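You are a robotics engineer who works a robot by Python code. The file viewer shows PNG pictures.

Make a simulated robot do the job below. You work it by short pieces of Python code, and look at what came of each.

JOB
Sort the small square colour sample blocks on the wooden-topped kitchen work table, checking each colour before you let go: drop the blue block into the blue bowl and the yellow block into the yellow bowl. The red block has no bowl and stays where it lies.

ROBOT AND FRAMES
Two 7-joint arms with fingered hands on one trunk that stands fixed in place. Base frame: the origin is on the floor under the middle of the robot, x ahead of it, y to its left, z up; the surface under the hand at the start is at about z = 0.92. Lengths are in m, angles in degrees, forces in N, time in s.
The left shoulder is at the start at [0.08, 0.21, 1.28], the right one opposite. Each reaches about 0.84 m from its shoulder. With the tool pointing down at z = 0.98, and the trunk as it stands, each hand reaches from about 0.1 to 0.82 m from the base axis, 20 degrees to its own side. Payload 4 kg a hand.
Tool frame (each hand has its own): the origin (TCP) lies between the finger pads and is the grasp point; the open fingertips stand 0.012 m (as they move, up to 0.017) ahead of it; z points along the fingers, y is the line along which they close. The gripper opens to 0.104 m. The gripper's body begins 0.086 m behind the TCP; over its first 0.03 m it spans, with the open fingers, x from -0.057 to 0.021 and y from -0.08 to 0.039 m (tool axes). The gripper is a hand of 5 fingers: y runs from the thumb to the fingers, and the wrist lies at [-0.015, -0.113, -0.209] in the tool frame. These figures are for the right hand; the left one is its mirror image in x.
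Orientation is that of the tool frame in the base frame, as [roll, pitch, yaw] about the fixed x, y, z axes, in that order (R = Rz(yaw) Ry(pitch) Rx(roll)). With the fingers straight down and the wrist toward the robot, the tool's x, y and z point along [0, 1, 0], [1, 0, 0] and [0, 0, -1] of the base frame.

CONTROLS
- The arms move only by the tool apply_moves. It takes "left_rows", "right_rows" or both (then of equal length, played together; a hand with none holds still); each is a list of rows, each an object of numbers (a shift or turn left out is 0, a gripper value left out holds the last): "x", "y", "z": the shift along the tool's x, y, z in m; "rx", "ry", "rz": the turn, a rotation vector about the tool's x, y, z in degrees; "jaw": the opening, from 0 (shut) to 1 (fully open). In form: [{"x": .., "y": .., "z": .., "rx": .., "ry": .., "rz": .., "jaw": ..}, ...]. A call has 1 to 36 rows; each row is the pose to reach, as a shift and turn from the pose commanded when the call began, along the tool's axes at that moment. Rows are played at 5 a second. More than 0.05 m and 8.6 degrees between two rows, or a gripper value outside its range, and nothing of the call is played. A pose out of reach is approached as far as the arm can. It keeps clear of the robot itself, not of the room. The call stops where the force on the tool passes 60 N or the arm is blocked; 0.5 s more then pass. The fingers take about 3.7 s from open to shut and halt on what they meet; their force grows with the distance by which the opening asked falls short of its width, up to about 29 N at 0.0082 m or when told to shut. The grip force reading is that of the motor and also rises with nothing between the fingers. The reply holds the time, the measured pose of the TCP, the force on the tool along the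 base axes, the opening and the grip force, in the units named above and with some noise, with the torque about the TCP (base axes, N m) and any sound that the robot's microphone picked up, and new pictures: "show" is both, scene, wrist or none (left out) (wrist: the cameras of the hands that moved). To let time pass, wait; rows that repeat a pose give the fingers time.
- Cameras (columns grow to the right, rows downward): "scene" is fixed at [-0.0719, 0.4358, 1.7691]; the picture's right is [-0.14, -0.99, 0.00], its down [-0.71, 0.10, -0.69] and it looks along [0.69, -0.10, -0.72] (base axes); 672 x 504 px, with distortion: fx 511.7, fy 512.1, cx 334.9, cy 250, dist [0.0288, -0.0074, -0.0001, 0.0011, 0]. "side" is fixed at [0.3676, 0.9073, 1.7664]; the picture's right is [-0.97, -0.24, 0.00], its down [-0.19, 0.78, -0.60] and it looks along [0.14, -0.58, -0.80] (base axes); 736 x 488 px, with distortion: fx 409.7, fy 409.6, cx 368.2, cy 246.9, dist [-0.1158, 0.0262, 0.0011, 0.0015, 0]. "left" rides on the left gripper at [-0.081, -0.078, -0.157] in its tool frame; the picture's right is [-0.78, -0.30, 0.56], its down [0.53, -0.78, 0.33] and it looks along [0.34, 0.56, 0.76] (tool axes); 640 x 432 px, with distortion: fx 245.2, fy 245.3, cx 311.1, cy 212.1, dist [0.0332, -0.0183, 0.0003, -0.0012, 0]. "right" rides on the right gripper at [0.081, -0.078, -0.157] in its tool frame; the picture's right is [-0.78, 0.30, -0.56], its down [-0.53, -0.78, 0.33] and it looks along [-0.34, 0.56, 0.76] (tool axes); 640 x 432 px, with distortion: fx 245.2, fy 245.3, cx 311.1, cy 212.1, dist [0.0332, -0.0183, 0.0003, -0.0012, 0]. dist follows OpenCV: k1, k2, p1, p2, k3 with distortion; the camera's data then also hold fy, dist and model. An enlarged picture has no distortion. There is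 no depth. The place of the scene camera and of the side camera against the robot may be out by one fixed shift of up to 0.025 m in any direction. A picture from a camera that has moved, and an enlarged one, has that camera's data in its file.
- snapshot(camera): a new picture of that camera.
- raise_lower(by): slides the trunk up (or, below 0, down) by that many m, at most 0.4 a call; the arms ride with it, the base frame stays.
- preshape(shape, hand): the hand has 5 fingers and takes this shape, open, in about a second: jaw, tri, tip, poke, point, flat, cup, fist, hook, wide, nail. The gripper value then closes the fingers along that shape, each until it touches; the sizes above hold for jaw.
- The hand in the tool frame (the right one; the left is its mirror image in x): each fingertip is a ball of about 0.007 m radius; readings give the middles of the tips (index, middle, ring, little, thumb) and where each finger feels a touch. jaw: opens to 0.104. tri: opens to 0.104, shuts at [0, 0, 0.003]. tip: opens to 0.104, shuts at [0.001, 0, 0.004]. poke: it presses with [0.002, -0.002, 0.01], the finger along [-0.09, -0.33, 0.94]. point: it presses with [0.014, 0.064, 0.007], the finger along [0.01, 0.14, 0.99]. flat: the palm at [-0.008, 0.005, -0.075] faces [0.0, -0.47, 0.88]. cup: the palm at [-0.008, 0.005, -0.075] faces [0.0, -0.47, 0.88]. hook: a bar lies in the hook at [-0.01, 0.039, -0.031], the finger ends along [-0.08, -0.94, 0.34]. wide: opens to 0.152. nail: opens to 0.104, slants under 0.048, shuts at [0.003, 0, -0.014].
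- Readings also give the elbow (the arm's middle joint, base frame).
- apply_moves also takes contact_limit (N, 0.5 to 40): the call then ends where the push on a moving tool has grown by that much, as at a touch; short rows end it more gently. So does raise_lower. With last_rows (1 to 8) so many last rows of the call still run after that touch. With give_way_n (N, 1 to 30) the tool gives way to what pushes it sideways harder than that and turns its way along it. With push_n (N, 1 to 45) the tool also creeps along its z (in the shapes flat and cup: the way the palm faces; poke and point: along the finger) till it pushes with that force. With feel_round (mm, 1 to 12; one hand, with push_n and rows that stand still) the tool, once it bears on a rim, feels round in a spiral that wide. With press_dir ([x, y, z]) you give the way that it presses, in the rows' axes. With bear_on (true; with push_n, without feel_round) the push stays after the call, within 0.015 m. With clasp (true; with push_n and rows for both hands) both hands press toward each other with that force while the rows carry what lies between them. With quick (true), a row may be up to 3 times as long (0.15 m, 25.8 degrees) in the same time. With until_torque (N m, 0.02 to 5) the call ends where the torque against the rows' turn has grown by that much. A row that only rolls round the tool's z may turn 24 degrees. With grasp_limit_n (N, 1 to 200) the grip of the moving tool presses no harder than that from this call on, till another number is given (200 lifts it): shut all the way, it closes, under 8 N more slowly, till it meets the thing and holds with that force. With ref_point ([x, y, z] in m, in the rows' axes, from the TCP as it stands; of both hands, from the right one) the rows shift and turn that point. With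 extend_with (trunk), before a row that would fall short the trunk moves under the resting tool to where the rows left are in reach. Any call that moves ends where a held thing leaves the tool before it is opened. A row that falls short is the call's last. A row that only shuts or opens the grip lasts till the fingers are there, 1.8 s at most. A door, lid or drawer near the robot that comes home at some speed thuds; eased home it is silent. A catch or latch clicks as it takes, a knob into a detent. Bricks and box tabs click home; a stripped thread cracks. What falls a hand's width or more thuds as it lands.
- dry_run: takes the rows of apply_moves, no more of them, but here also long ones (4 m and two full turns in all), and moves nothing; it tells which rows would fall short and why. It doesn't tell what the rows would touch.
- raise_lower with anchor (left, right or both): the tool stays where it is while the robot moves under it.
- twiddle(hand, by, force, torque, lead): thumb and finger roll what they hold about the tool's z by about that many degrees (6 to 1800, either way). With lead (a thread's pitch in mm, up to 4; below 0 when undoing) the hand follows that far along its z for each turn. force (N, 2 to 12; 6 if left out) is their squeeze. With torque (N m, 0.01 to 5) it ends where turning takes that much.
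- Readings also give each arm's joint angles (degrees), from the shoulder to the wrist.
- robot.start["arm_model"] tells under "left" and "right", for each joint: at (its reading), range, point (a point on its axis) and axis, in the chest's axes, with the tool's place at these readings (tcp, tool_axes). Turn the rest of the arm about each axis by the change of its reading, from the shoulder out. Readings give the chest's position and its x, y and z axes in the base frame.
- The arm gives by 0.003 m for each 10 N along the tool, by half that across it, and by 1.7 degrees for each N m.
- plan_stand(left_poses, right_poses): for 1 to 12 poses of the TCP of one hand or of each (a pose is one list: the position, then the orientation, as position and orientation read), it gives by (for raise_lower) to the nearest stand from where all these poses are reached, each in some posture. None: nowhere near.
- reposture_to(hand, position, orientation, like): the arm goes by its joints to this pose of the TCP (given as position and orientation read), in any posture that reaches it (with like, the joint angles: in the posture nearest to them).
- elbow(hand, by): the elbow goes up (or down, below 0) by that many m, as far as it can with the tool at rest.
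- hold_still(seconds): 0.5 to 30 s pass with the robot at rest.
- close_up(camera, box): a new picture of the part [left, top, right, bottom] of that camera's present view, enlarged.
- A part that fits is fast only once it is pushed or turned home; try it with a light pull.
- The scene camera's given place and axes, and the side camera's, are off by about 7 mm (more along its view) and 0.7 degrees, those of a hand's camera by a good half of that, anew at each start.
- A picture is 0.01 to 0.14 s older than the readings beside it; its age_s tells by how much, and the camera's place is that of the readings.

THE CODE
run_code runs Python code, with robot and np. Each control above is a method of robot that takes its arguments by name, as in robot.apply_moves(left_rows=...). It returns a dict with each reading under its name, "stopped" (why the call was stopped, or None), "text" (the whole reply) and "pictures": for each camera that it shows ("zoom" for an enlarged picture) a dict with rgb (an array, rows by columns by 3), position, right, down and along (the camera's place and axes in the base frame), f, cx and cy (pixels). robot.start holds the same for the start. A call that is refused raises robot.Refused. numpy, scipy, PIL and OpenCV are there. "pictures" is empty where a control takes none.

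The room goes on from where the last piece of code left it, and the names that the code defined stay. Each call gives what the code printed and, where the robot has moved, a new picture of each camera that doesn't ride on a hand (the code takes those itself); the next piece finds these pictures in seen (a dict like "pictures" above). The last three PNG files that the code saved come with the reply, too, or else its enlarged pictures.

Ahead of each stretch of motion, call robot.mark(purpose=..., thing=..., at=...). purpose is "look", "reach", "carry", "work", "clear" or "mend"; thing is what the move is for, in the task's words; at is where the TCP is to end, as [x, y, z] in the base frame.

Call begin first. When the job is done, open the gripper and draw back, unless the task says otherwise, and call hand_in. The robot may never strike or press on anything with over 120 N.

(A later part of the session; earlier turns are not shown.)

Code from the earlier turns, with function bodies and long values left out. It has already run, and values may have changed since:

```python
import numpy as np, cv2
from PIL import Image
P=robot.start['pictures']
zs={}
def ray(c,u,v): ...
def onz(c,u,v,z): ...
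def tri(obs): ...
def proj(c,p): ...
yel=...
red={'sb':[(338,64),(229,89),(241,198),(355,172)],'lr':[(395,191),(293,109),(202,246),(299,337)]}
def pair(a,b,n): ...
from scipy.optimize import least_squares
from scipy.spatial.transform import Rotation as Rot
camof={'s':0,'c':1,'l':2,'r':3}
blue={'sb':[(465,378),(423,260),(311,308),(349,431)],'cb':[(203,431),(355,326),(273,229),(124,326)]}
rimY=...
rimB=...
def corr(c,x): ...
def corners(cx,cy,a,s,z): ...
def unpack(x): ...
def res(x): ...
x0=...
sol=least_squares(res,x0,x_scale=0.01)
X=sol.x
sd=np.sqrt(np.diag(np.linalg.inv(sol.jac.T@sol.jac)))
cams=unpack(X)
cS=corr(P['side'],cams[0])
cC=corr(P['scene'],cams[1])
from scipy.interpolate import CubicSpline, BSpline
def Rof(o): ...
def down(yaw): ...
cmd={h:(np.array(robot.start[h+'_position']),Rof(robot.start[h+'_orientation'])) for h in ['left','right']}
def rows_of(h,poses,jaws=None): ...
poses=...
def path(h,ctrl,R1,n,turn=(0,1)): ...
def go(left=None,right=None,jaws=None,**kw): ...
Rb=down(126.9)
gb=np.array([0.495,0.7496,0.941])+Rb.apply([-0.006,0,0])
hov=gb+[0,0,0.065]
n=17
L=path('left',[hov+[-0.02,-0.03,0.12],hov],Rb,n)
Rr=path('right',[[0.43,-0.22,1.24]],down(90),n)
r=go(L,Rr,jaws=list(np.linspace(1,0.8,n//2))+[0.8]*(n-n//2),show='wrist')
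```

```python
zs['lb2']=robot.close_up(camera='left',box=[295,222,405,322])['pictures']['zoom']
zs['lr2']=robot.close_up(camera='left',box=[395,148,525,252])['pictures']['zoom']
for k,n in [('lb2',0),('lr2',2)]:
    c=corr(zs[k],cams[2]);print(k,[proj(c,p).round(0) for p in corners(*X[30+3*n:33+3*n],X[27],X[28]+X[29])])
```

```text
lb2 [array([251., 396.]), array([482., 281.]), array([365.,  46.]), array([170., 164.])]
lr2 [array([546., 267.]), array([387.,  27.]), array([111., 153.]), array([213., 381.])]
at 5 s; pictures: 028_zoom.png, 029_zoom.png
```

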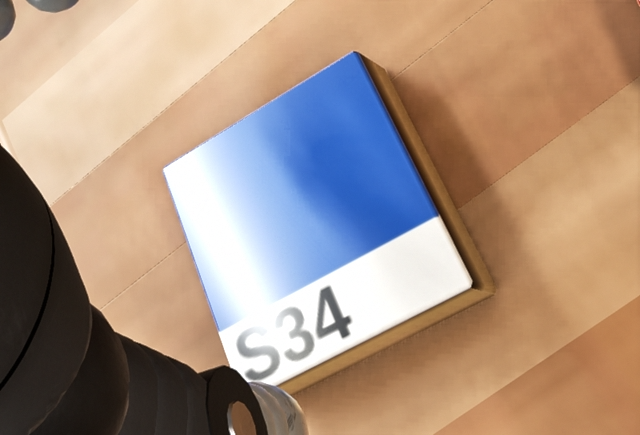

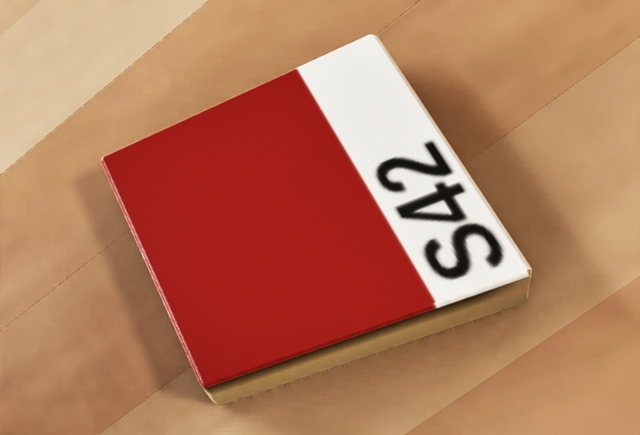

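```python
def corr(c,x):
    c=dict(c);B=np.array([c['right'],c['down'],c['along']]).T
    hand=c['position'][2]<1.7
    R=Rot.from_rotvec(B@x[3:6] if hand else x[3:6]).as_matrix()
    c['position']=np.array(c['position'])+(B@x[:3] if hand else x[:3])
    for k in ['right','down','along']: c[k]=R@np.array(c[k])
    return c
blue['lb2']=[None,(474,286),(356,51),(163,168)]
red['lr2']=[(531,273),(373,34),(101,158),(203,389)]
sol=least_squares(res,X,x_scale=0.01,loss='soft_l1');X=sol.x
sd=np.sqrt(np.diag(np.linalg.inv(sol.jac.T@sol.jac)))
print(sol.cost,len(sol.fun));print(X[:24].reshape(4,6));print('shift',X[24:27]);print('s,zt,h',X[27:30],sd[27:30])
print(X[30:39].reshape(3,3),np.degrees(X[32:39:3]),sd[30:39]);print(X[39:].reshape(2,4),sd[39:])
cams=unpack(X)
print(cmd['left'][0],r['left_position'])
```

```text
19.035088488874397 207
[[-0.0002  0.0042  0.0017 -0.0059 -0.0004  0.0057]
 [ 0.0011 -0.0081 -0.002  -0.0092  0.0032  0.0022]
 [ 0.0003  0.0002 -0.003  -0.003  -0.0014  0.0018]
 [-0.0018  0.0023  0.0005 -0.0032  0.0003 -0.003 ]]
shift [ 0.0107 -0.0142 -0.0023]
s,zt,h [0.0591 0.9213 0.0164] [0.0003 0.0025 0.0007]
[[ 0.4917  0.7492 -0.9235]
 [ 0.7073  0.2358  0.507 ]
 [ 0.5732  0.6616  0.4793]] [-52.914   29.0462  27.4637] [0.0016 0.0015 0.0048 0.0028 0.0025 0.0044 0.0019 0.0017 0.0042]
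[[0.6271 0.107  0.9823 0.0715]
 [0.5735 0.4449 0.9817 0.0716]] [0.0029 0.0028 0.0025 0.0004 0.0021 0.0019 0.0024 0.0003]
[0.4986 0.7448 1.006 ] [0.4977, 0.7443, 1.0083]
at 5 s; pictures: none, as the robot has not moved
```

```python
cmd['left']=(np.array(r['left_position']),Rof(r['left_orientation']))
Rb=down(127.1)
gb=np.array([0.4917,0.7492,0.935])+Rb.apply([-0.004,0,0])
robot.mark(purpose='reach',thing='blue block',at=gb.tolist())
r=go(path('left',[gb+[0,0,0.045],gb],Rb,8),show='wrist')
z=robot.close_up(camera='left',box=[230,170,410,350])
```

```text
time: 6.5
left_position: [0.4929, 0.7458, 0.9334]
left_orientation: [-179.9, 0.0, 127.2]
left_wrist_force: [0.1, 0.1, -0.7]
left_torque: [0.03, 0.0, 0.01]
left_width: 0.083
left_finger_force: 0.2
left_shape: jaw
left_fingertips: [[-0.0063, 0.0489, 0.0032], [0.0112, 0.0489, 0.0043], [0.0275, 0.0489, -0.0002], [0.0419, 0.0503, -0.0146], [0.0003, -0.0492, 0.0032]]
left_joint angles: [63.5, 70.2, -45.3, 18.2, 53.3, -47.6, -18.1]
left_elbow: [0.1925, 0.4666, 1.1641]
right_position: [0.4275, -0.219, 1.239]
right_orientation: [-180.0, 0.0, 90.0]
right_wrist_force: [0.0, 0.1, -0.7]
right_torque: [0.03, 0.02, 0.01]
right_width: 0.1039
right_finger_force: 0.1
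right_shape: jaw
right_fingertips: [[0.0057, 0.0582, 0.0023], [-0.0111, 0.0587, 0.0038], [-0.0286, 0.0581, 0.0001], [-0.0432, 0.057, -0.0187], [0.0003, -0.0592, 0.0021]]
right_joint angles: [63.0, 99.5, -53.1, 115.2, 84.4, -97.0, 52.0]
right_elbow: [0.2025, -0.4838, 1.3188]
left joints allow a turn about the tool's z of: [10.0, -50.0]
trunk travel left (down, up): [-0.655, 0.185]
chest position: [0.0023, 0.0016, 1.2795]
chest axes: [[1.0, 0.0, -0.0023], [0.0, 1.0, -0.0009], [0.0023, 0.0009, 1.0]]
at 6 s; pictures: scene, side, 032_zoom.png
```

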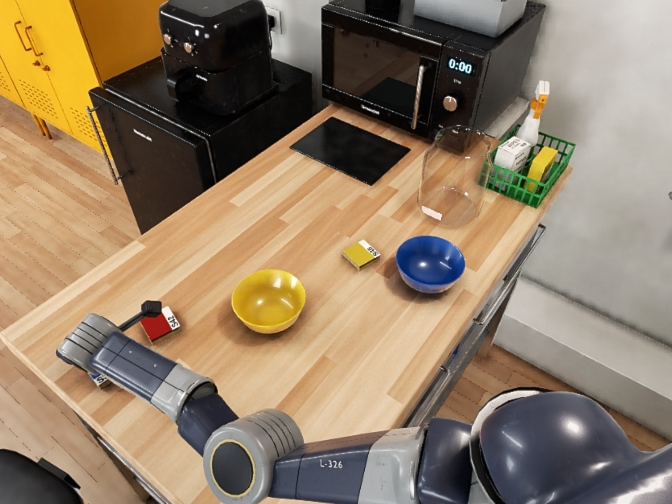

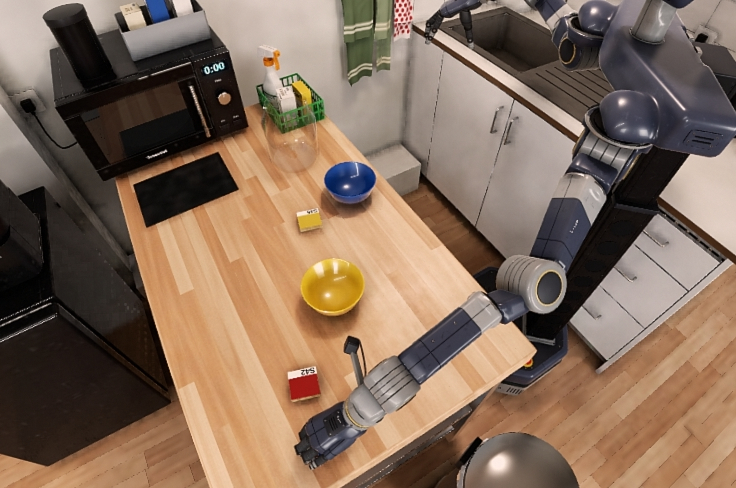

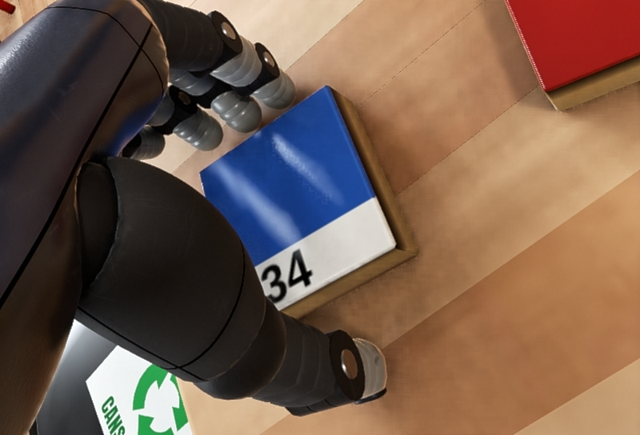

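```python
cmd['left']=(np.array(r['left_position']),Rof(r['left_orientation']))
r=robot.apply_moves(left_rows=[{'jaw':0.45}],grasp_limit_n=12);print(r['text'])
z=robot.close_up(camera='left',box=[230,170,410,350])
```

```text
time: 7.8
left_position: [0.4928, 0.7459, 0.9334]
left_orientation: [-179.9, 0.0, 127.2]
left_wrist_force: [-1.2, 0.4, 0.1]
left_mean force: [0.08, 0.02, -0.1]
left_torque: [0.01, 0.02, -0.01]
left_width: 0.0538
left_finger_force: 12.3
left_shape: jaw
left_fingertips: [[-0.0061, 0.0345, 0.0048], [0.0109, 0.034, 0.0044], [0.0285, 0.035, 0.0006], [0.0425, 0.0304, -0.0117], [0.0, -0.036, 0.0037]]
left_touch: [[-0.0061, 0.0295, 0.0039], [0.0113, 0.0283, 0.0041], [0.0274, 0.0283, -0.0007], -, [-0.001, -0.031, 0.0027]]
left_joint angles: [63.6, 70.2, -45.4, 18.3, 53.2, -47.6, -18.0]
left_elbow: [0.1925, 0.4666, 1.1641]
right_position: [0.4276, -0.219, 1.239]
right_orientation: [-180.0, 0.0, 90.0]
right_wrist_force: [-0.3, 0.0, -0.5]
right_mean force: [0.2, 0.12, 0.01]
right_torque: [0.02, 0.01, -0.01]
right_width: 0.1039
right_finger_force: 0.1
right_shape: jaw
right_fingertips: [[0.0057, 0.0582, 0.0023], [-0.0111, 0.0587, 0.0038], [-0.0286, 0.0581, 0.0001], [-0.0432, 0.057, -0.0187], [0.0003, -0.0592, 0.0021]]
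right_joint angles: [63.0, 99.5, -53.1, 115.2, 84.4, -97.0, 51.9]
right_elbow: [0.2025, -0.4838, 1.3188]
left joints allow a turn about the tool's z of: [10.0, -50.0]
trunk travel left (down, up): [-0.655, 0.185]
chest position: [0.0023, 0.0016, 1.2795]
chest axes: [[1.0, 0.0, -0.0023], [0.0, 1.0, -0.0009], [0.0023, 0.0009, 1.0]]
at 8 s; pictures: scene, side, 035_zoom.png
```

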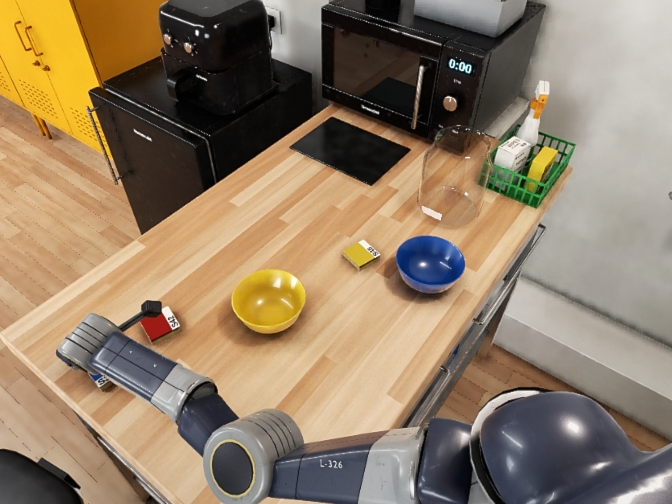

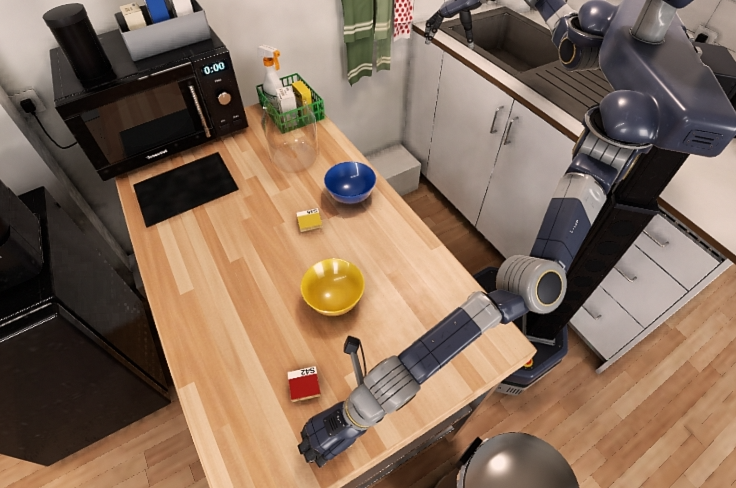

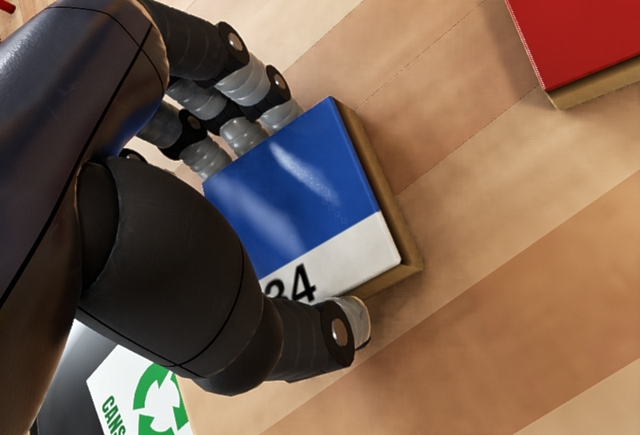

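```python
Rd=down(100)
db=np.array([0.627,0.107,0.965])-Rd.apply([0.008,0.003,0])
p0=cmd['left'][0]
L=path('left',[p0+[0,0,0.05],p0+[0,-0.02,0.125],[0.57,0.43,1.075],db+[0,0.03,0.11],db+[0,0,0.05]],Rd,22,turn=(0.12,0.95))
print(np.array([p for p,_ in L]))
robot.mark(purpose='carry',thing='blue block',at=db.tolist())
st=np.linalg.norm(np.diff(np.array([p0]+[p for p,_ in L]),axis=0),axis=1).max()
if st>0.049:
    L=path('left',[p0+[0,0,0.05],p0+[0,-0.02,0.125],[0.57,0.43,1.075],db+[0,0.03,0.11],db+[0,0,0.05]],Rd,int(np.ceil(22*st/0.048)),turn=(0.12,0.95))
r=go(L,show='wrist')
Image.fromarray(r['pictures']['left']['rgb']).resize((1280,864),Image.LANCZOS).save('l.png')
```

```text
[[0.4929 0.7458 0.9372]
 [0.4929 0.7454 0.9486]
 [0.4931 0.7436 0.9673]
 [0.494  0.737  0.992 ]
 [0.4973 0.7196 1.0186]
 [0.504  0.6888 1.0393]
 [0.5136 0.6491 1.0523]
 [0.5247 0.6041 1.0604]
 [0.5365 0.5555 1.0656]
 [0.5485 0.5046 1.0688]
 [0.5604 0.4525 1.0709]
 [0.5718 0.4003 1.0723]
 [0.5825 0.349  1.0731]
 [0.5924 0.2997 1.0727]
 [0.6013 0.2535 1.0707]
 [0.609  0.2115 1.0666]
 [0.6154 0.1747 1.06  ]
 [0.6203 0.1443 1.0508]
 [0.6234 0.1216 1.0394]
 [0.625  0.1073 1.0274]
 [0.6254 0.1004 1.0184]
 [0.6254 0.0986 1.015 ]]
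time: 13.7
left_position: [0.627, 0.0968, 1.0165]
left_orientation: [179.7, 0.1, 100.2]
left_wrist_force: [0.1, -0.6, 0.3]
left_torque: [-0.01, -0.01, 0.0]
left_width: 0.0537
left_finger_force: 11.9
left_shape: jaw
left_fingertips: [[-0.0061, 0.0345, 0.0048], [0.0109, 0.034, 0.0044], [0.0285, 0.035, 0.0006], [0.0425, 0.0304, -0.0117], [0.0, -0.036, 0.0037]]
left_touch: [[-0.006, 0.0295, 0.004], [0.0114, 0.0295, 0.0037], [0.029, 0.0291, 0.0], -, [-0.0003, -0.0313, 0.0029]]
left_joint angles: [19.6, 64.6, -67.0, 76.4, 27.7, -83.0, 55.9]
left_elbow: [0.3241, 0.3158, 1.1452]
right_position: [0.428, -0.2234, 1.2392]
right_orientation: [-180.0, -0.1, 90.0]
right_wrist_force: [-0.1, -1.2, -0.2]
right_torque: [0.01, 0.01, 0.02]
right_width: 0.1039
right_finger_force: 0.0
right_shape: jaw
right_fingertips: [[0.0057, 0.0582, 0.0023], [-0.0111, 0.0587, 0.0038], [-0.0286, 0.0581, 0.0001], [-0.0432, 0.057, -0.0187], [0.0003, -0.0592, 0.0021]]
right_joint angles: [63.2, 99.5, -52.8, 115.2, 84.6, -97.1, 51.8]
right_elbow: [0.2002, -0.4838, 1.3153]
left joints allow a turn about the tool's z of: [120.0, -90.0]
trunk travel left (down, up): [-0.655, 0.185]
chest position: [0.004, 0.0002, 1.2792]
chest axes: [[1.0, 0.0, -0.0028], [0.0, 1.0, 0.0006], [0.0028, -0.0006, 1.0]]
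at 14 s; pictures: scene, side, l.png
```

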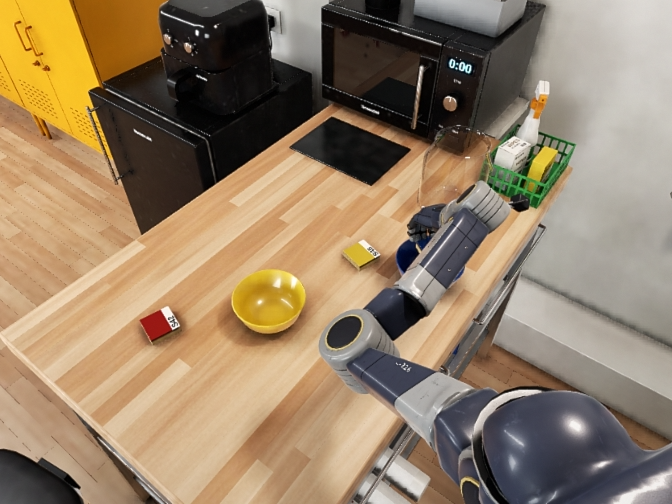

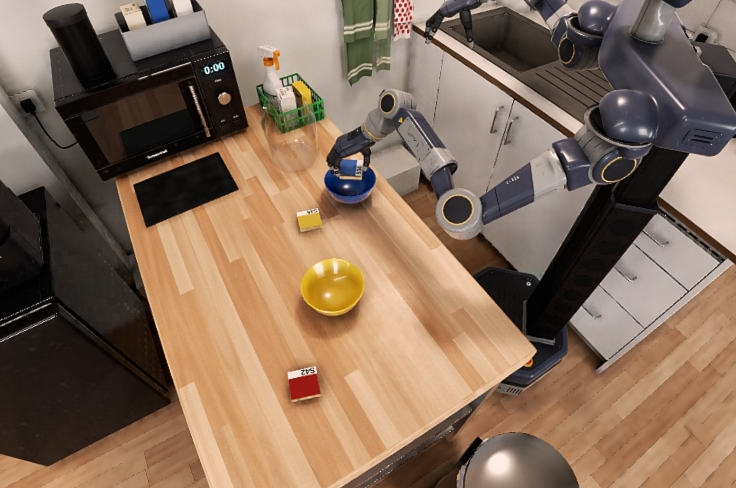

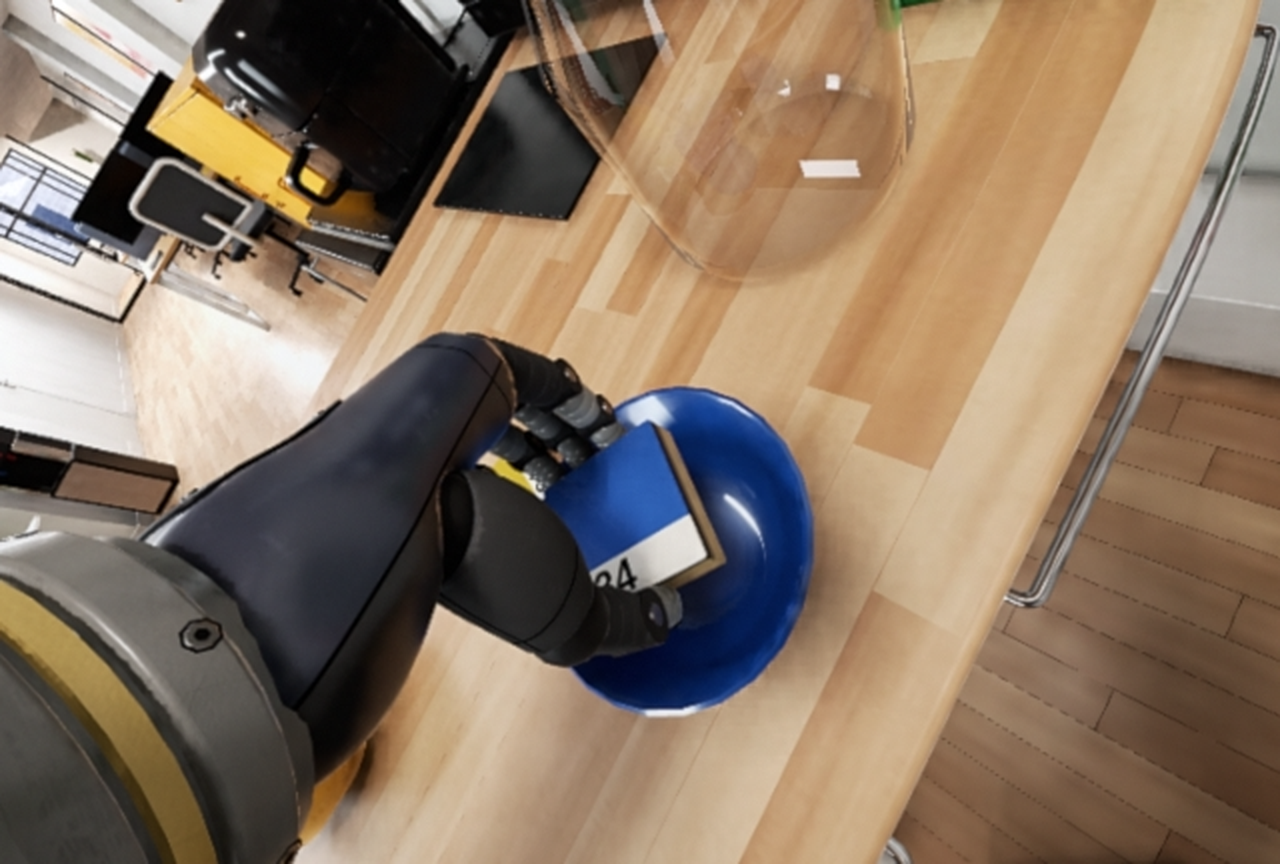

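```python
def fitrim(c,pts,R=0.0715):
    f=lambda x:[np.linalg.norm(onz(c,*q,x[2])[:2]-x[:2])-R for q in pts]
    s=least_squares(f,[c['position'][0]+.07,c['position'][1]+.07,0.982]);return s.x,s.fun
c=corr(r['pictures']['left'],cams[2])
print(fitrim(c,[((u-.5)/2,(v-.5)/2) for u,v in [(620,404),(680,386),(740,401),(790,452),(814,540),(803,620),(765,677),(710,709),(655,716),(610,704),(575,676)]]))
```

```text
(array([0.6273, 0.1049, 0.9837]), array([ 0.0001,  0.0004, -0.    , -0.0008, -0.0007,  0.0009,  0.0009,
       -0.0003, -0.0005,  0.    , -0.0001]))
at 14 s; pictures: none, as the robot has not moved
```

```python
db=np.array([0.627,0.106,0.965])-Rd.apply([0.008,0.003,0])
robot.mark(purpose='carry',thing='blue block',at=db.tolist())
r=go(path('left',[db],Rd,6))
if r['stopped'] is None and np.linalg.norm(r['left_wrist_force'])<3:
    robot.mark(purpose='clear',thing='blue block',at=db.tolist())
    r=robot.apply_moves(left_rows=[{'jaw':0.70}],show='wrist');print(r['text'])
z=robot.close_up(camera='left',box=[200,140,440,380])
z=robot.close_up(camera='side',box=[295,140,405,220])
```

```text
time: 15.2
left_position: [0.6269, 0.0963, 0.9663]
left_orientation: [179.7, 0.1, 100.2]
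left_wrist_force: [0.1, 0.3, -0.6]
left_torque: [-0.01, 0.01, 0.0]
left_width: 0.0536
left_finger_force: 11.8
left_shape: jaw
left_fingertips: [[-0.0051, 0.033, 0.0042], [0.0109, 0.034, 0.0044], [0.0276, 0.0344, -0.0002], [0.0425, 0.0304, -0.0117], [0.0, -0.036, 0.0037]]
left_touch: [[-0.005, 0.0292, 0.0042], [0.0109, 0.0286, 0.0037], [0.0272, 0.0288, 0.0], -, [0.0001, -0.0308, 0.0031]]
left_joint angles: [20.1, 59.9, -70.6, 73.8, 24.2, -76.9, 57.8]
left_elbow: [0.3112, 0.3156, 1.1245]
right_position: [0.428, -0.2234, 1.2392]
right_orientation: [-180.0, -0.1, 90.0]
right_wrist_force: [-0.7, -0.3, 0.2]
right_torque: [0.01, 0.0, 0.0]
right_width: 0.1039
right_finger_force: 0.1
right_shape: jaw
right_fingertips: [[0.0057, 0.0582, 0.0023], [-0.0111, 0.0587, 0.0038], [-0.0286, 0.0581, 0.0001], [-0.0432, 0.057, -0.0187], [0.0003, -0.0592, 0.0021]]
right_joint angles: [63.2, 99.5, -52.8, 115.2, 84.6, -97.1, 51.8]
right_elbow: [0.2002, -0.4838, 1.3153]
left joints allow a turn about the tool's z of: [110.0, -80.0]
trunk travel left (down, up): [-0.655, 0.185]
chest position: [0.004, 0.0002, 1.2794]
chest axes: [[1.0, 0.0, -0.0028], [0.0, 1.0, 0.0006], [0.0028, -0.0006, 1.0]]
time: 16.7
left_position: [0.6268, 0.0964, 0.9667]
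left_orientation: [179.6, -0.1, 100.2]
left_wrist_force: [-0.1, -0.1, -0.4]
left_mean force: [0.05, -0.06, -0.43]
left_torque: [0.0, 0.0, -0.04]
left_width: 0.0745
left_finger_force: 0.0
left_shape: jaw
left_fingertips: [[-0.0057, 0.0427, 0.0044], [0.0112, 0.0427, 0.0035], [0.0284, 0.0447, 0.0002], [0.0427, 0.0443, -0.0132], [0.0001, -0.045, 0.0035]]
left_joint angles: [20.1, 60.0, -70.6, 73.9, 24.2, -76.9, 57.8]
left_elbow: [0.3112, 0.3156, 1.1245]
right_position: [0.4279, -0.2234, 1.2392]
right_orientation: [-180.0, -0.1, 90.0]
right_wrist_force: [0.8, 0.8, 0.2]
right_mean force: [-0.02, -0.03, -0.26]
right_torque: [0.01, 0.01, 0.0]
right_width: 0.1039
right_finger_force: 0.0
right_shape: jaw
right_fingertips: [[0.0057, 0.0582, 0.0023], [-0.0111, 0.0587, 0.0038], [-0.0286, 0.0581, 0.0001], [-0.0432, 0.057, -0.0187], [0.0003, -0.0592, 0.0021]]
right_joint angles: [63.2, 99.5, -52.8, 115.2, 84.6, -97.1, 51.8]
right_elbow: [0.2002, -0.4838, 1.3153]
left joints allow a turn about the tool's z of: [110.0, -80.0]
trunk travel left (down, up): [-0.655, 0.185]
chest position: [0.0039, 0.0002, 1.2794]
chest axes: [[1.0, 0.0, -0.0027], [0.0, 1.0, 0.0006], [0.0027, -0.0006, 1.0]]
at 17 s; pictures: scene, side, 043_zoom.png, 044_zoom.png
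```

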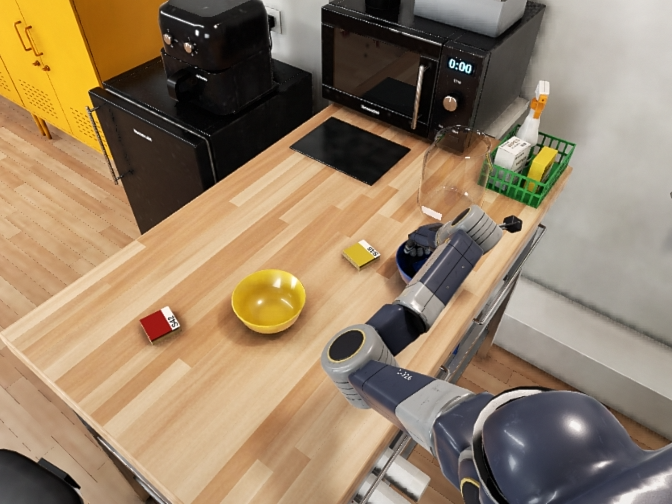

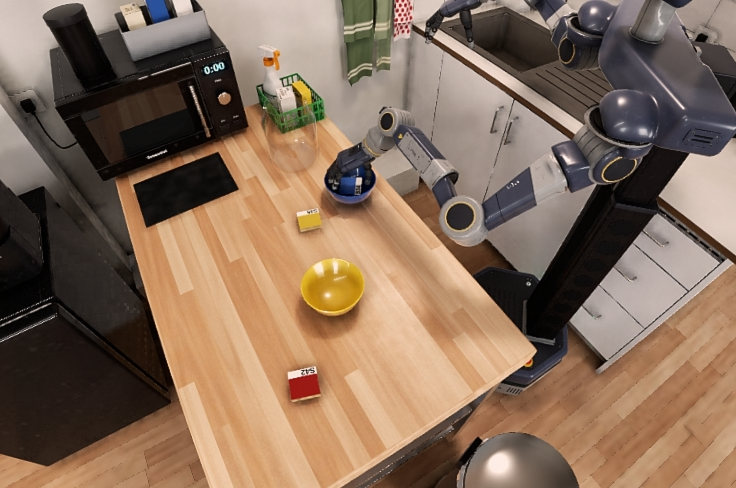

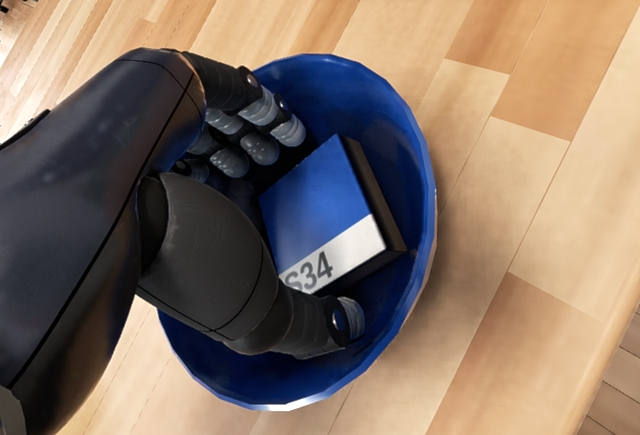

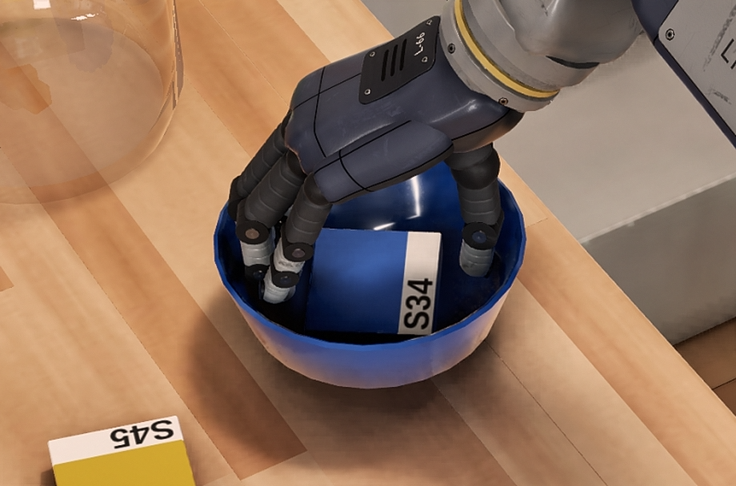

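```python
Ry=down(119.0)
gy=np.array([0.7073,0.2350,0.9335])+Ry.apply([-0.004,0,0])
cmd['left']=(np.array(r['left_position']),Rof(r['left_orientation']))
p0=cmd['left'][0]
n=12
L=path('left',[p0+[0,0,0.04],p0+[0.003,0.005,0.085],gy+[-0.005,-0.008,0.12],gy+[0,0,0.06]],Ry,n,turn=(0.25,0.95))
print(np.array([p for p,_ in L]))
robot.mark(purpose='reach',thing='yellow block',at=gy.tolist())
r=go(L,jaws=[None]*5+[0.8]*(n-5),show='wrist')
zs['ly2']=robot.close_up(camera='left',box=[285,215,405,325])['pictures']['zoom']
c=corr(zs['ly2'],cams[2]);print([proj(c,p).round(0) for p in corners(*X[33:36],X[27],X[28]+X[29])])
```

```text
[[0.6268 0.0964 0.9708]
 [0.6269 0.0966 0.9827]
 [0.6279 0.0983 1.0015]
 [0.633  0.1066 1.0239]
 [0.6453 0.1269 1.0394]
 [0.661  0.1525 1.0462]
 [0.677  0.1788 1.0464]
 [0.6914 0.2024 1.0391]
 [0.7018 0.2194 1.0248]
 [0.707  0.2279 1.0089]
 [0.7088 0.2309 0.9975]
 [0.7092 0.2315 0.9935]]
time: 19.6
left_position: [0.7098, 0.2311, 0.9937]
left_orientation: [-179.6, -0.1, 118.6]
left_wrist_force: [-0.4, 0.0, -0.3]
left_torque: [-0.02, 0.02, 0.02]
left_width: 0.0851
left_finger_force: 0.0
left_shape: jaw
left_fingertips: [[-0.0063, 0.0475, 0.0033], [0.0111, 0.0485, 0.0044], [0.0275, 0.049, 0.0002], [0.0429, 0.05, -0.0146], [-0.0001, -0.0502, 0.0032]]
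left_joint angles: [20.7, 69.4, -63.8, 50.4, 28.1, -73.0, 55.1]
left_elbow: [0.3333, 0.3253, 1.1668]
right_position: [0.4279, -0.2231, 1.2393]
right_orientation: [-180.0, -0.1, 90.0]
right_wrist_force: [-0.7, -0.1, 0.4]
right_torque: [-0.01, 0.02, -0.02]
right_width: 0.1039
right_finger_force: 0.1
right_shape: jaw
right_fingertips: [[0.0057, 0.0582, 0.0023], [-0.0111, 0.0587, 0.0038], [-0.0286, 0.0581, 0.0001], [-0.0432, 0.057, -0.0187], [0.0003, -0.0592, 0.0021]]
right_joint angles: [63.2, 99.5, -52.8, 115.2, 84.6, -97.1, 51.9]
right_elbow: [0.2002, -0.4838, 1.3153]
left joints allow a turn about the tool's z of: [80.0, -40.0]
trunk travel left (down, up): [-0.655, 0.185]
chest position: [0.0041, 0.0005, 1.2793]
chest axes: [[1.0, 0.0, -0.0029], [0.0, 1.0, 0.0004], [0.0029, -0.0004, 1.0]]
[array([462., 273.]), array([352.,  51.]), array([170., 165.]), array([245., 384.])]
at 20 s; pictures: scene, side, 048_zoom.png
```

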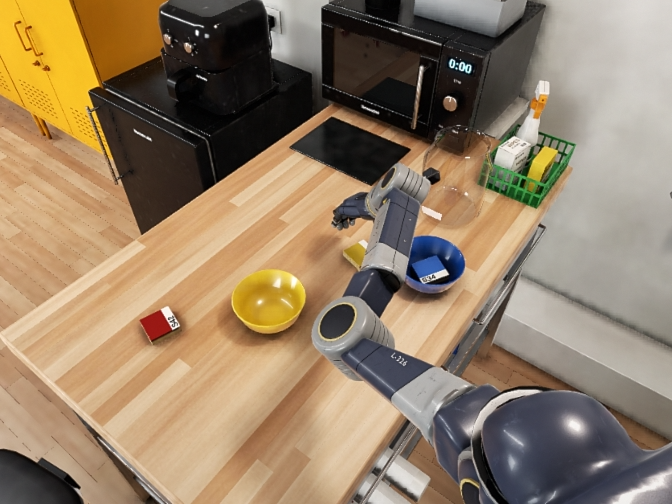

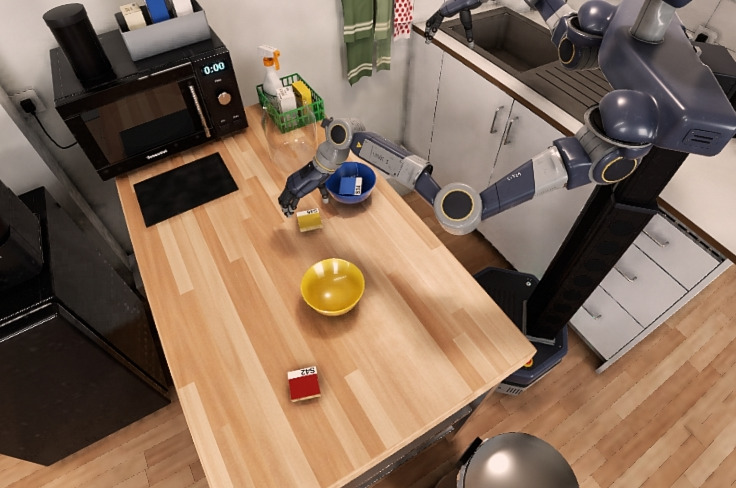

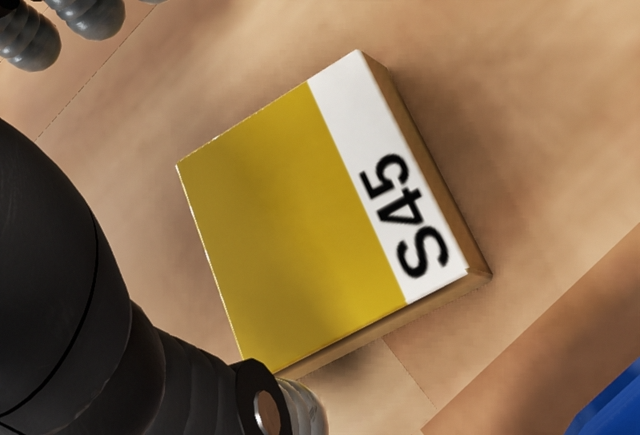

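```python
q=[onz(c,*u,X[28]+X[29]) for u in [(469,272),(358,49),(175,166)]];cy_=(q[0]+q[2])/2;print(cy_,np.degrees(np.arctan2(*(q[1]-q[0])[1::-1])))
gy=np.array([cy_[0],cy_[1],0.9335])+Ry.apply([-0.004,0,0])
robot.mark(purpose='reach',thing='yellow block',at=gy.tolist())
r=go(path('left',[gy+[0,0,0.035],gy],Ry,7))
if r['stopped'] is None and np.linalg.norm(r['left_wrist_force'])<4:
    r=robot.apply_moves(left_rows=[{'jaw':0.45}],grasp_limit_n=12);print(r['text'])
z=robot.close_up(camera='left',box=[230,170,410,350])
```

```text
[0.7073 0.2341 0.9377] 29.064260685597517
time: 21.3
left_position: [0.7099, 0.2303, 0.933]
left_orientation: [-179.5, -0.1, 118.6]
left_wrist_force: [0.4, -0.5, 0.0]
left_torque: [-0.01, 0.03, -0.02]
left_width: 0.0851
left_finger_force: 0.1
left_shape: jaw
left_fingertips: [[-0.0063, 0.0475, 0.0033], [0.0111, 0.0485, 0.0044], [0.0275, 0.049, 0.0002], [0.0429, 0.05, -0.0146], [-0.0001, -0.0502, 0.0032]]
left_joint angles: [18.9, 64.3, -64.6, 45.3, 24.6, -65.7, 56.8]
left_elbow: [0.3267, 0.3145, 1.1396]
right_position: [0.4279, -0.2231, 1.2393]
right_orientation: [-180.0, -0.1, 90.0]
right_wrist_force: [0.2, 0.2, 0.4]
right_torque: [0.02, 0.03, -0.01]
right_width: 0.1039
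right_finger_force: 0.0
right_shape: jaw
right_fingertips: [[0.0057, 0.0582, 0.0023], [-0.0111, 0.0587, 0.0038], [-0.0286, 0.0581, 0.0001], [-0.0432, 0.057, -0.0187], [0.0003, -0.0592, 0.0021]]
right_joint angles: [63.2, 99.5, -52.8, 115.2, 84.6, -97.1, 51.9]
right_elbow: [0.2002, -0.4838, 1.3153]
left joints allow a turn about the tool's z of: [80.0, -40.0]
trunk travel left (down, up): [-0.655, 0.185]
chest position: [0.0042, 0.0005, 1.2793]
chest axes: [[1.0, 0.0, -0.0029], [0.0, 1.0, 0.0004], [0.0029, -0.0004, 1.0]]
time: 22.6
left_position: [0.71, 0.2304, 0.9334]
left_orientation: [-179.6, -0.1, 118.6]
left_wrist_force: [0.4, 0.2, -0.4]
left_mean force: [0.35, -0.08, 0.18]
left_torque: [0.01, 0.01, 0.01]
left_width: 0.0537
left_finger_force: 12.3
left_shape: jaw
left_fingertips: [[-0.006, 0.0338, 0.0033], [0.0112, 0.0322, 0.0046], [0.0273, 0.0322, -0.0005], [0.0426, 0.0312, -0.0112], [-0.0002, -0.0376, 0.0028]]
left_touch: [[-0.006, 0.0291, 0.004], [0.0112, 0.0277, 0.0042], [0.0267, 0.0276, -0.0006], -, [-0.0001, -0.0313, 0.0019]]
left_joint angles: [18.9, 64.3, -64.6, 45.4, 24.6, -65.8, 56.9]
left_elbow: [0.3267, 0.3145, 1.1396]
right_position: [0.428, -0.2231, 1.2393]
right_orientation: [-180.0, -0.1, 90.0]
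right_wrist_force: [-0.6, 0.1, 0.1]
right_mean force: [0.03, 0.03, 0.02]
right_torque: [0.01, 0.0, -0.02]
right_width: 0.1039
right_finger_force: 0.0
right_shape: jaw
right_fingertips: [[0.0057, 0.0582, 0.0023], [-0.0111, 0.0587, 0.0038], [-0.0286, 0.0581, 0.0001], [-0.0432, 0.057, -0.0187], [0.0003, -0.0592, 0.0021]]
right_joint angles: [63.2, 99.5, -52.8, 115.2, 84.6, -97.1, 51.9]
right_elbow: [0.2002, -0.4838, 1.3153]
left joints allow a turn about the tool's z of: [80.0, -40.0]
trunk travel left (down, up): [-0.655, 0.185]
chest position: [0.0042, 0.0005, 1.2793]
chest axes: [[1.0, 0.0, -0.003], [0.0, 1.0, 0.0004], [0.003, -0.0004, 1.0]]
at 23 s; pictures: scene, side, 053_zoom.png
```

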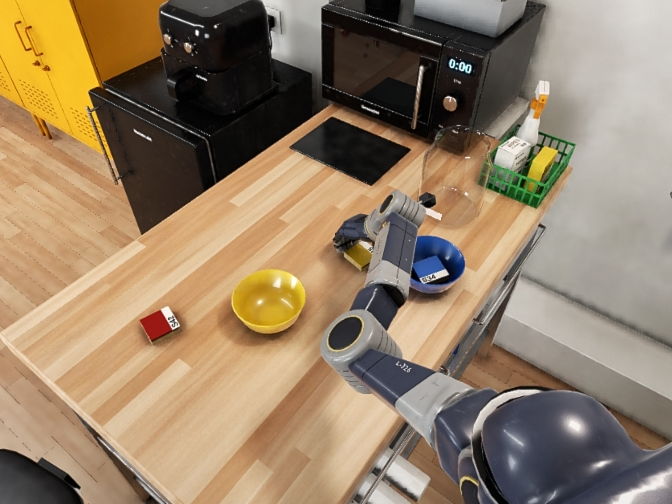

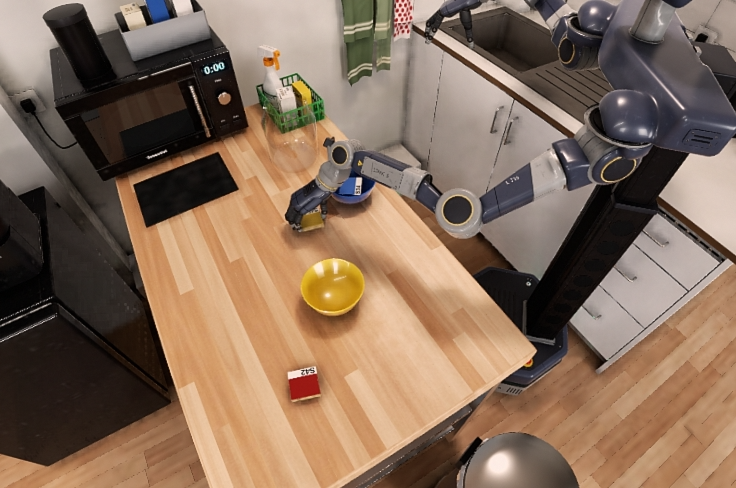

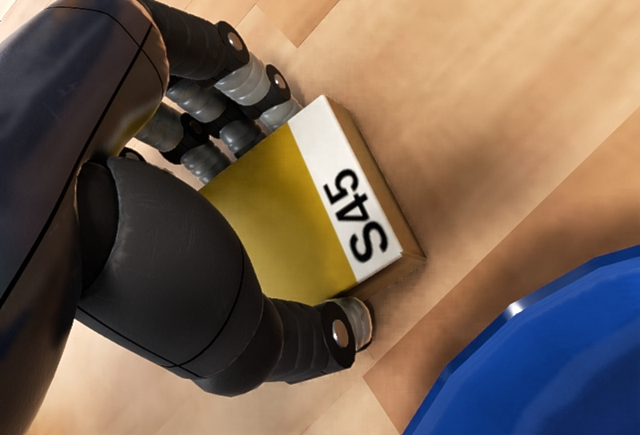

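```python
dy=np.array([0.5735,0.4445,0.966])-Ry.apply([0.008,0.003,0])
p0=cmd['left'][0]
ctrl=[p0+[0,0,0.04],p0+[-0.008,0.015,0.11],(p0+dy)/2*[1,1,0]+[0,0,1.055],dy+[0,0,0.085],dy+[0,0,0.045],dy+[0,0,0.02],dy]
L=path('left',ctrl,Ry,17)
print(np.array([p for p,_ in L])-dy)
robot.mark(purpose='carry',thing='yellow block',at=dy.tolist())
r=go(L,show='wrist')
z=robot.close_up(camera='left',box=[200,140,440,380])
z=robot.close_up(camera='side',box=[280,245,390,330])
```

```text
[[ 0.1345 -0.2054 -0.0292]
 [ 0.1343 -0.2051 -0.0193]
 [ 0.1337 -0.2039 -0.0033]
 [ 0.1316 -0.2004  0.0181]
 [ 0.1266 -0.1922  0.0428]
 [ 0.1159 -0.1754  0.0659]
 [ 0.0991 -0.15    0.0795]
 [ 0.0797 -0.1209  0.0851]
 [ 0.0597 -0.0909  0.0867]
 [ 0.0402 -0.0613  0.0864]
 [ 0.0218 -0.0333  0.0835]
 [ 0.0059 -0.0091  0.0742]
 [ 0.     -0.0001  0.051 ]
 [ 0.      0.      0.0293]
 [ 0.      0.      0.0132]
 [ 0.      0.      0.0033]
 [ 0.      0.      0.    ]]
time: 27.0
left_position: [0.5748, 0.4357, 0.9658]
left_orientation: [-179.6, 0.0, 118.6]
left_wrist_force: [0.2, 0.6, -0.7]
left_torque: [-0.03, 0.06, 0.0]
left_width: 0.053
left_finger_force: 12.0
left_shape: jaw
left_fingertips: [[-0.0052, 0.0335, 0.0031], [0.0112, 0.0322, 0.0046], [0.0281, 0.0324, 0.0006], [0.0427, 0.029, -0.0111], [-0.0006, -0.0367, 0.0033]]
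left_touch: [[-0.0067, 0.0289, 0.0042], [0.0113, 0.0281, 0.0051], [0.0269, 0.0266, 0.0002], -, [-0.0003, -0.0318, 0.0025]]
left_joint angles: [61.7, 54.9, -65.4, 77.9, 29.8, -71.2, 33.8]
left_elbow: [0.1781, 0.4302, 1.1029]
right_position: [0.4286, -0.2204, 1.24]
right_orientation: [-180.0, -0.1, 90.0]
right_wrist_force: [-0.6, 0.0, -0.8]
right_torque: [0.01, -0.01, 0.02]
right_width: 0.1039
right_finger_force: 0.0
right_shape: jaw
right_fingertips: [[0.0057, 0.0582, 0.0023], [-0.0111, 0.0587, 0.0038], [-0.0286, 0.0581, 0.0001], [-0.0432, 0.057, -0.0187], [0.0003, -0.0592, 0.0021]]
right_joint angles: [63.1, 99.5, -52.9, 115.1, 84.5, -97.1, 51.8]
right_elbow: [0.2, -0.4824, 1.3157]
left joints allow a turn about the tool's z of: [100.0, -110.0]
trunk travel left (down, up): [-0.655, 0.185]
chest position: [0.0028, 0.0012, 1.2796]
chest axes: [[1.0, 0.0, -0.0024], [0.0, 1.0, -0.0003], [0.0024, 0.0003, 1.0]]
at 27 s; pictures: scene, side, 057_zoom.png, 058_zoom.png
```

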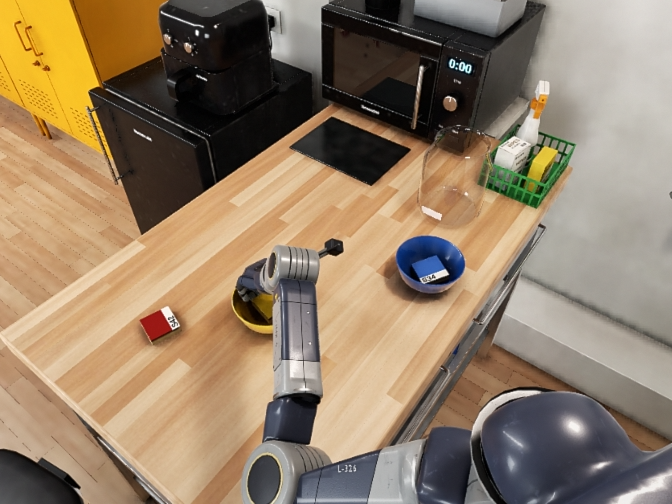

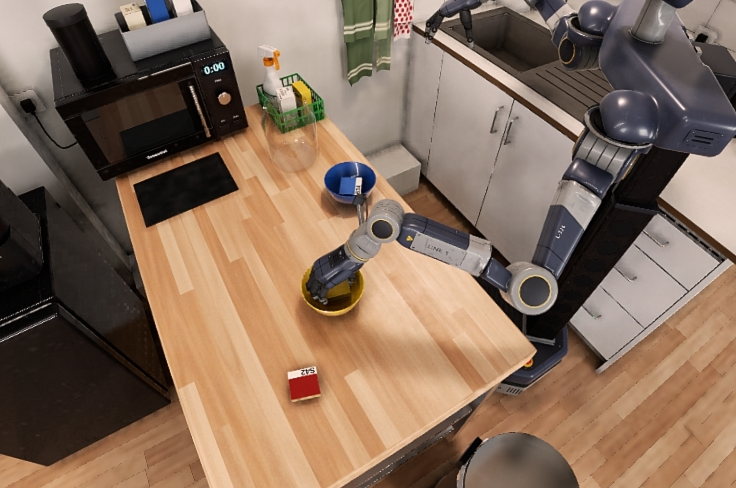

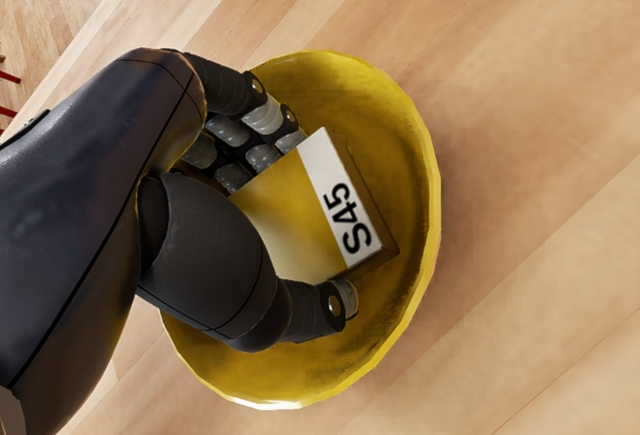

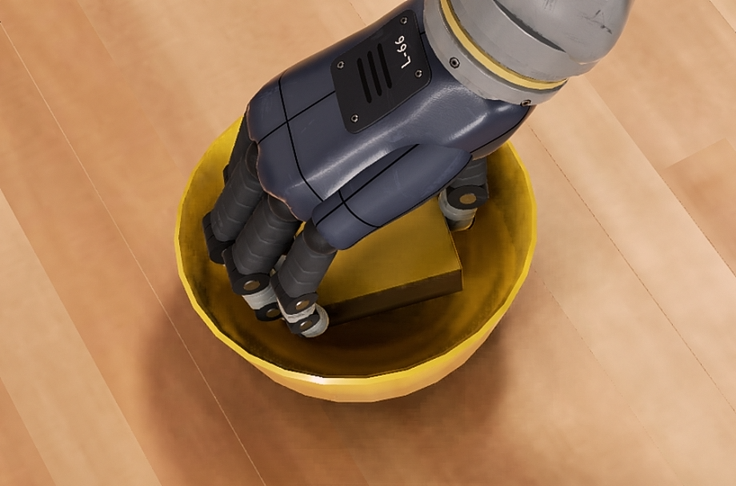

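```python
end=dy+[-0.08,-0.01,0.17]
robot.mark(purpose='clear',thing='yellow block',at=end.tolist())
r=robot.apply_moves(left_rows=[{'jaw':0.70}]);print(r['text'])
if r['stopped'] is None and not r.get('left_touch'):
    n=10
    r=go(path('left',[dy+[0,0,0.06],dy+[0,0,0.13],end],Ry,n),jaws=[None]*4+[1.0]*(n-4))
z=robot.close_up(camera='scene',box=[120,215,480,370])
z=robot.close_up(camera='side',box=[250,140,410,420])
```

```text
time: 28.5
left_position: [0.5748, 0.4354, 0.9656]
left_orientation: [-179.6, 0.0, 118.6]
left_wrist_force: [0.9, -0.4, 0.2]
left_mean force: [-0.2, 0.17, -0.27]
left_torque: [0.0, -0.03, 0.01]
left_width: 0.0742
left_finger_force: 0.0
left_shape: jaw
left_fingertips: [[-0.0073, 0.0435, 0.0047], [0.0114, 0.043, 0.0038], [0.0278, 0.0447, 0.0004], [0.0424, 0.0454, -0.0129], [-0.0005, -0.0436, 0.0031]]
left_joint angles: [61.6, 54.9, -65.4, 77.9, 29.8, -71.2, 33.8]
left_elbow: [0.1789, 0.4296, 1.1022]
right_position: [0.4286, -0.2204, 1.24]
right_orientation: [-180.0, -0.1, 90.0]
right_wrist_force: [0.1, 0.3, -0.4]
right_mean force: [0.25, -0.05, -0.08]
right_torque: [0.02, 0.05, 0.0]
right_width: 0.1039
right_finger_force: 0.0
right_shape: jaw
right_fingertips: [[0.0057, 0.0582, 0.0023], [-0.0111, 0.0587, 0.0038], [-0.0286, 0.0581, 0.0001], [-0.0432, 0.057, -0.0187], [0.0003, -0.0592, 0.0021]]
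right_joint angles: [63.1, 99.5, -52.9, 115.1, 84.5, -97.1, 51.8]
right_elbow: [0.2, -0.4824, 1.3157]
left joints allow a turn about the tool's z of: [100.0, -110.0]
trunk travel left (down, up): [-0.655, 0.185]
chest position: [0.0027, 0.0012, 1.2796]
chest axes: [[1.0, 0.0, -0.0024], [0.0, 1.0, -0.0002], [0.0024, 0.0002, 1.0]]
time: 31.1
left_position: [0.4963, 0.429, 1.1355]
left_orientation: [-179.6, 0.0, 118.6]
left_wrist_force: [-0.6, -0.3, 0.4]
left_torque: [0.03, -0.02, -0.04]
left_width: 0.0969
left_finger_force: 0.0
left_shape: jaw
left_fingertips: [[-0.0053, 0.0572, 0.0029], [0.0115, 0.0592, 0.0042], [0.0281, 0.0595, -0.0006], [0.0437, 0.0563, -0.0186], [0.0, -0.0587, 0.0018]]
left_joint angles: [68.3, 69.0, -53.7, 98.3, 44.7, -98.1, 35.0]
left_elbow: [0.1659, 0.4732, 1.1614]
right_position: [0.4288, -0.2203, 1.24]
right_orientation: [-180.0, -0.1, 90.0]
right_wrist_force: [-0.2, -0.4, -0.3]
right_torque: [-0.02, 0.02, 0.0]
right_width: 0.1039
right_finger_force: 0.0
right_shape: jaw
right_fingertips: [[0.0057, 0.0582, 0.0023], [-0.0111, 0.0587, 0.0038], [-0.0286, 0.0581, 0.0001], [-0.0432, 0.057, -0.0187], [0.0003, -0.0592, 0.0021]]
right_joint angles: [63.1, 99.5, -52.9, 115.0, 84.5, -97.1, 51.8]
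right_elbow: [0.2014, -0.4832, 1.317]
left joints allow a turn about the tool's z of: [130.0, -70.0]
trunk travel left (down, up): [-0.655, 0.185]
chest position: [0.0026, 0.0013, 1.2793]
chest axes: [[1.0, 0.0, -0.0022], [0.0, 1.0, -0.0003], [0.0022, 0.0003, 1.0]]
at 31 s; pictures: scene, side, 063_zoom.png, 064_zoom.png
```

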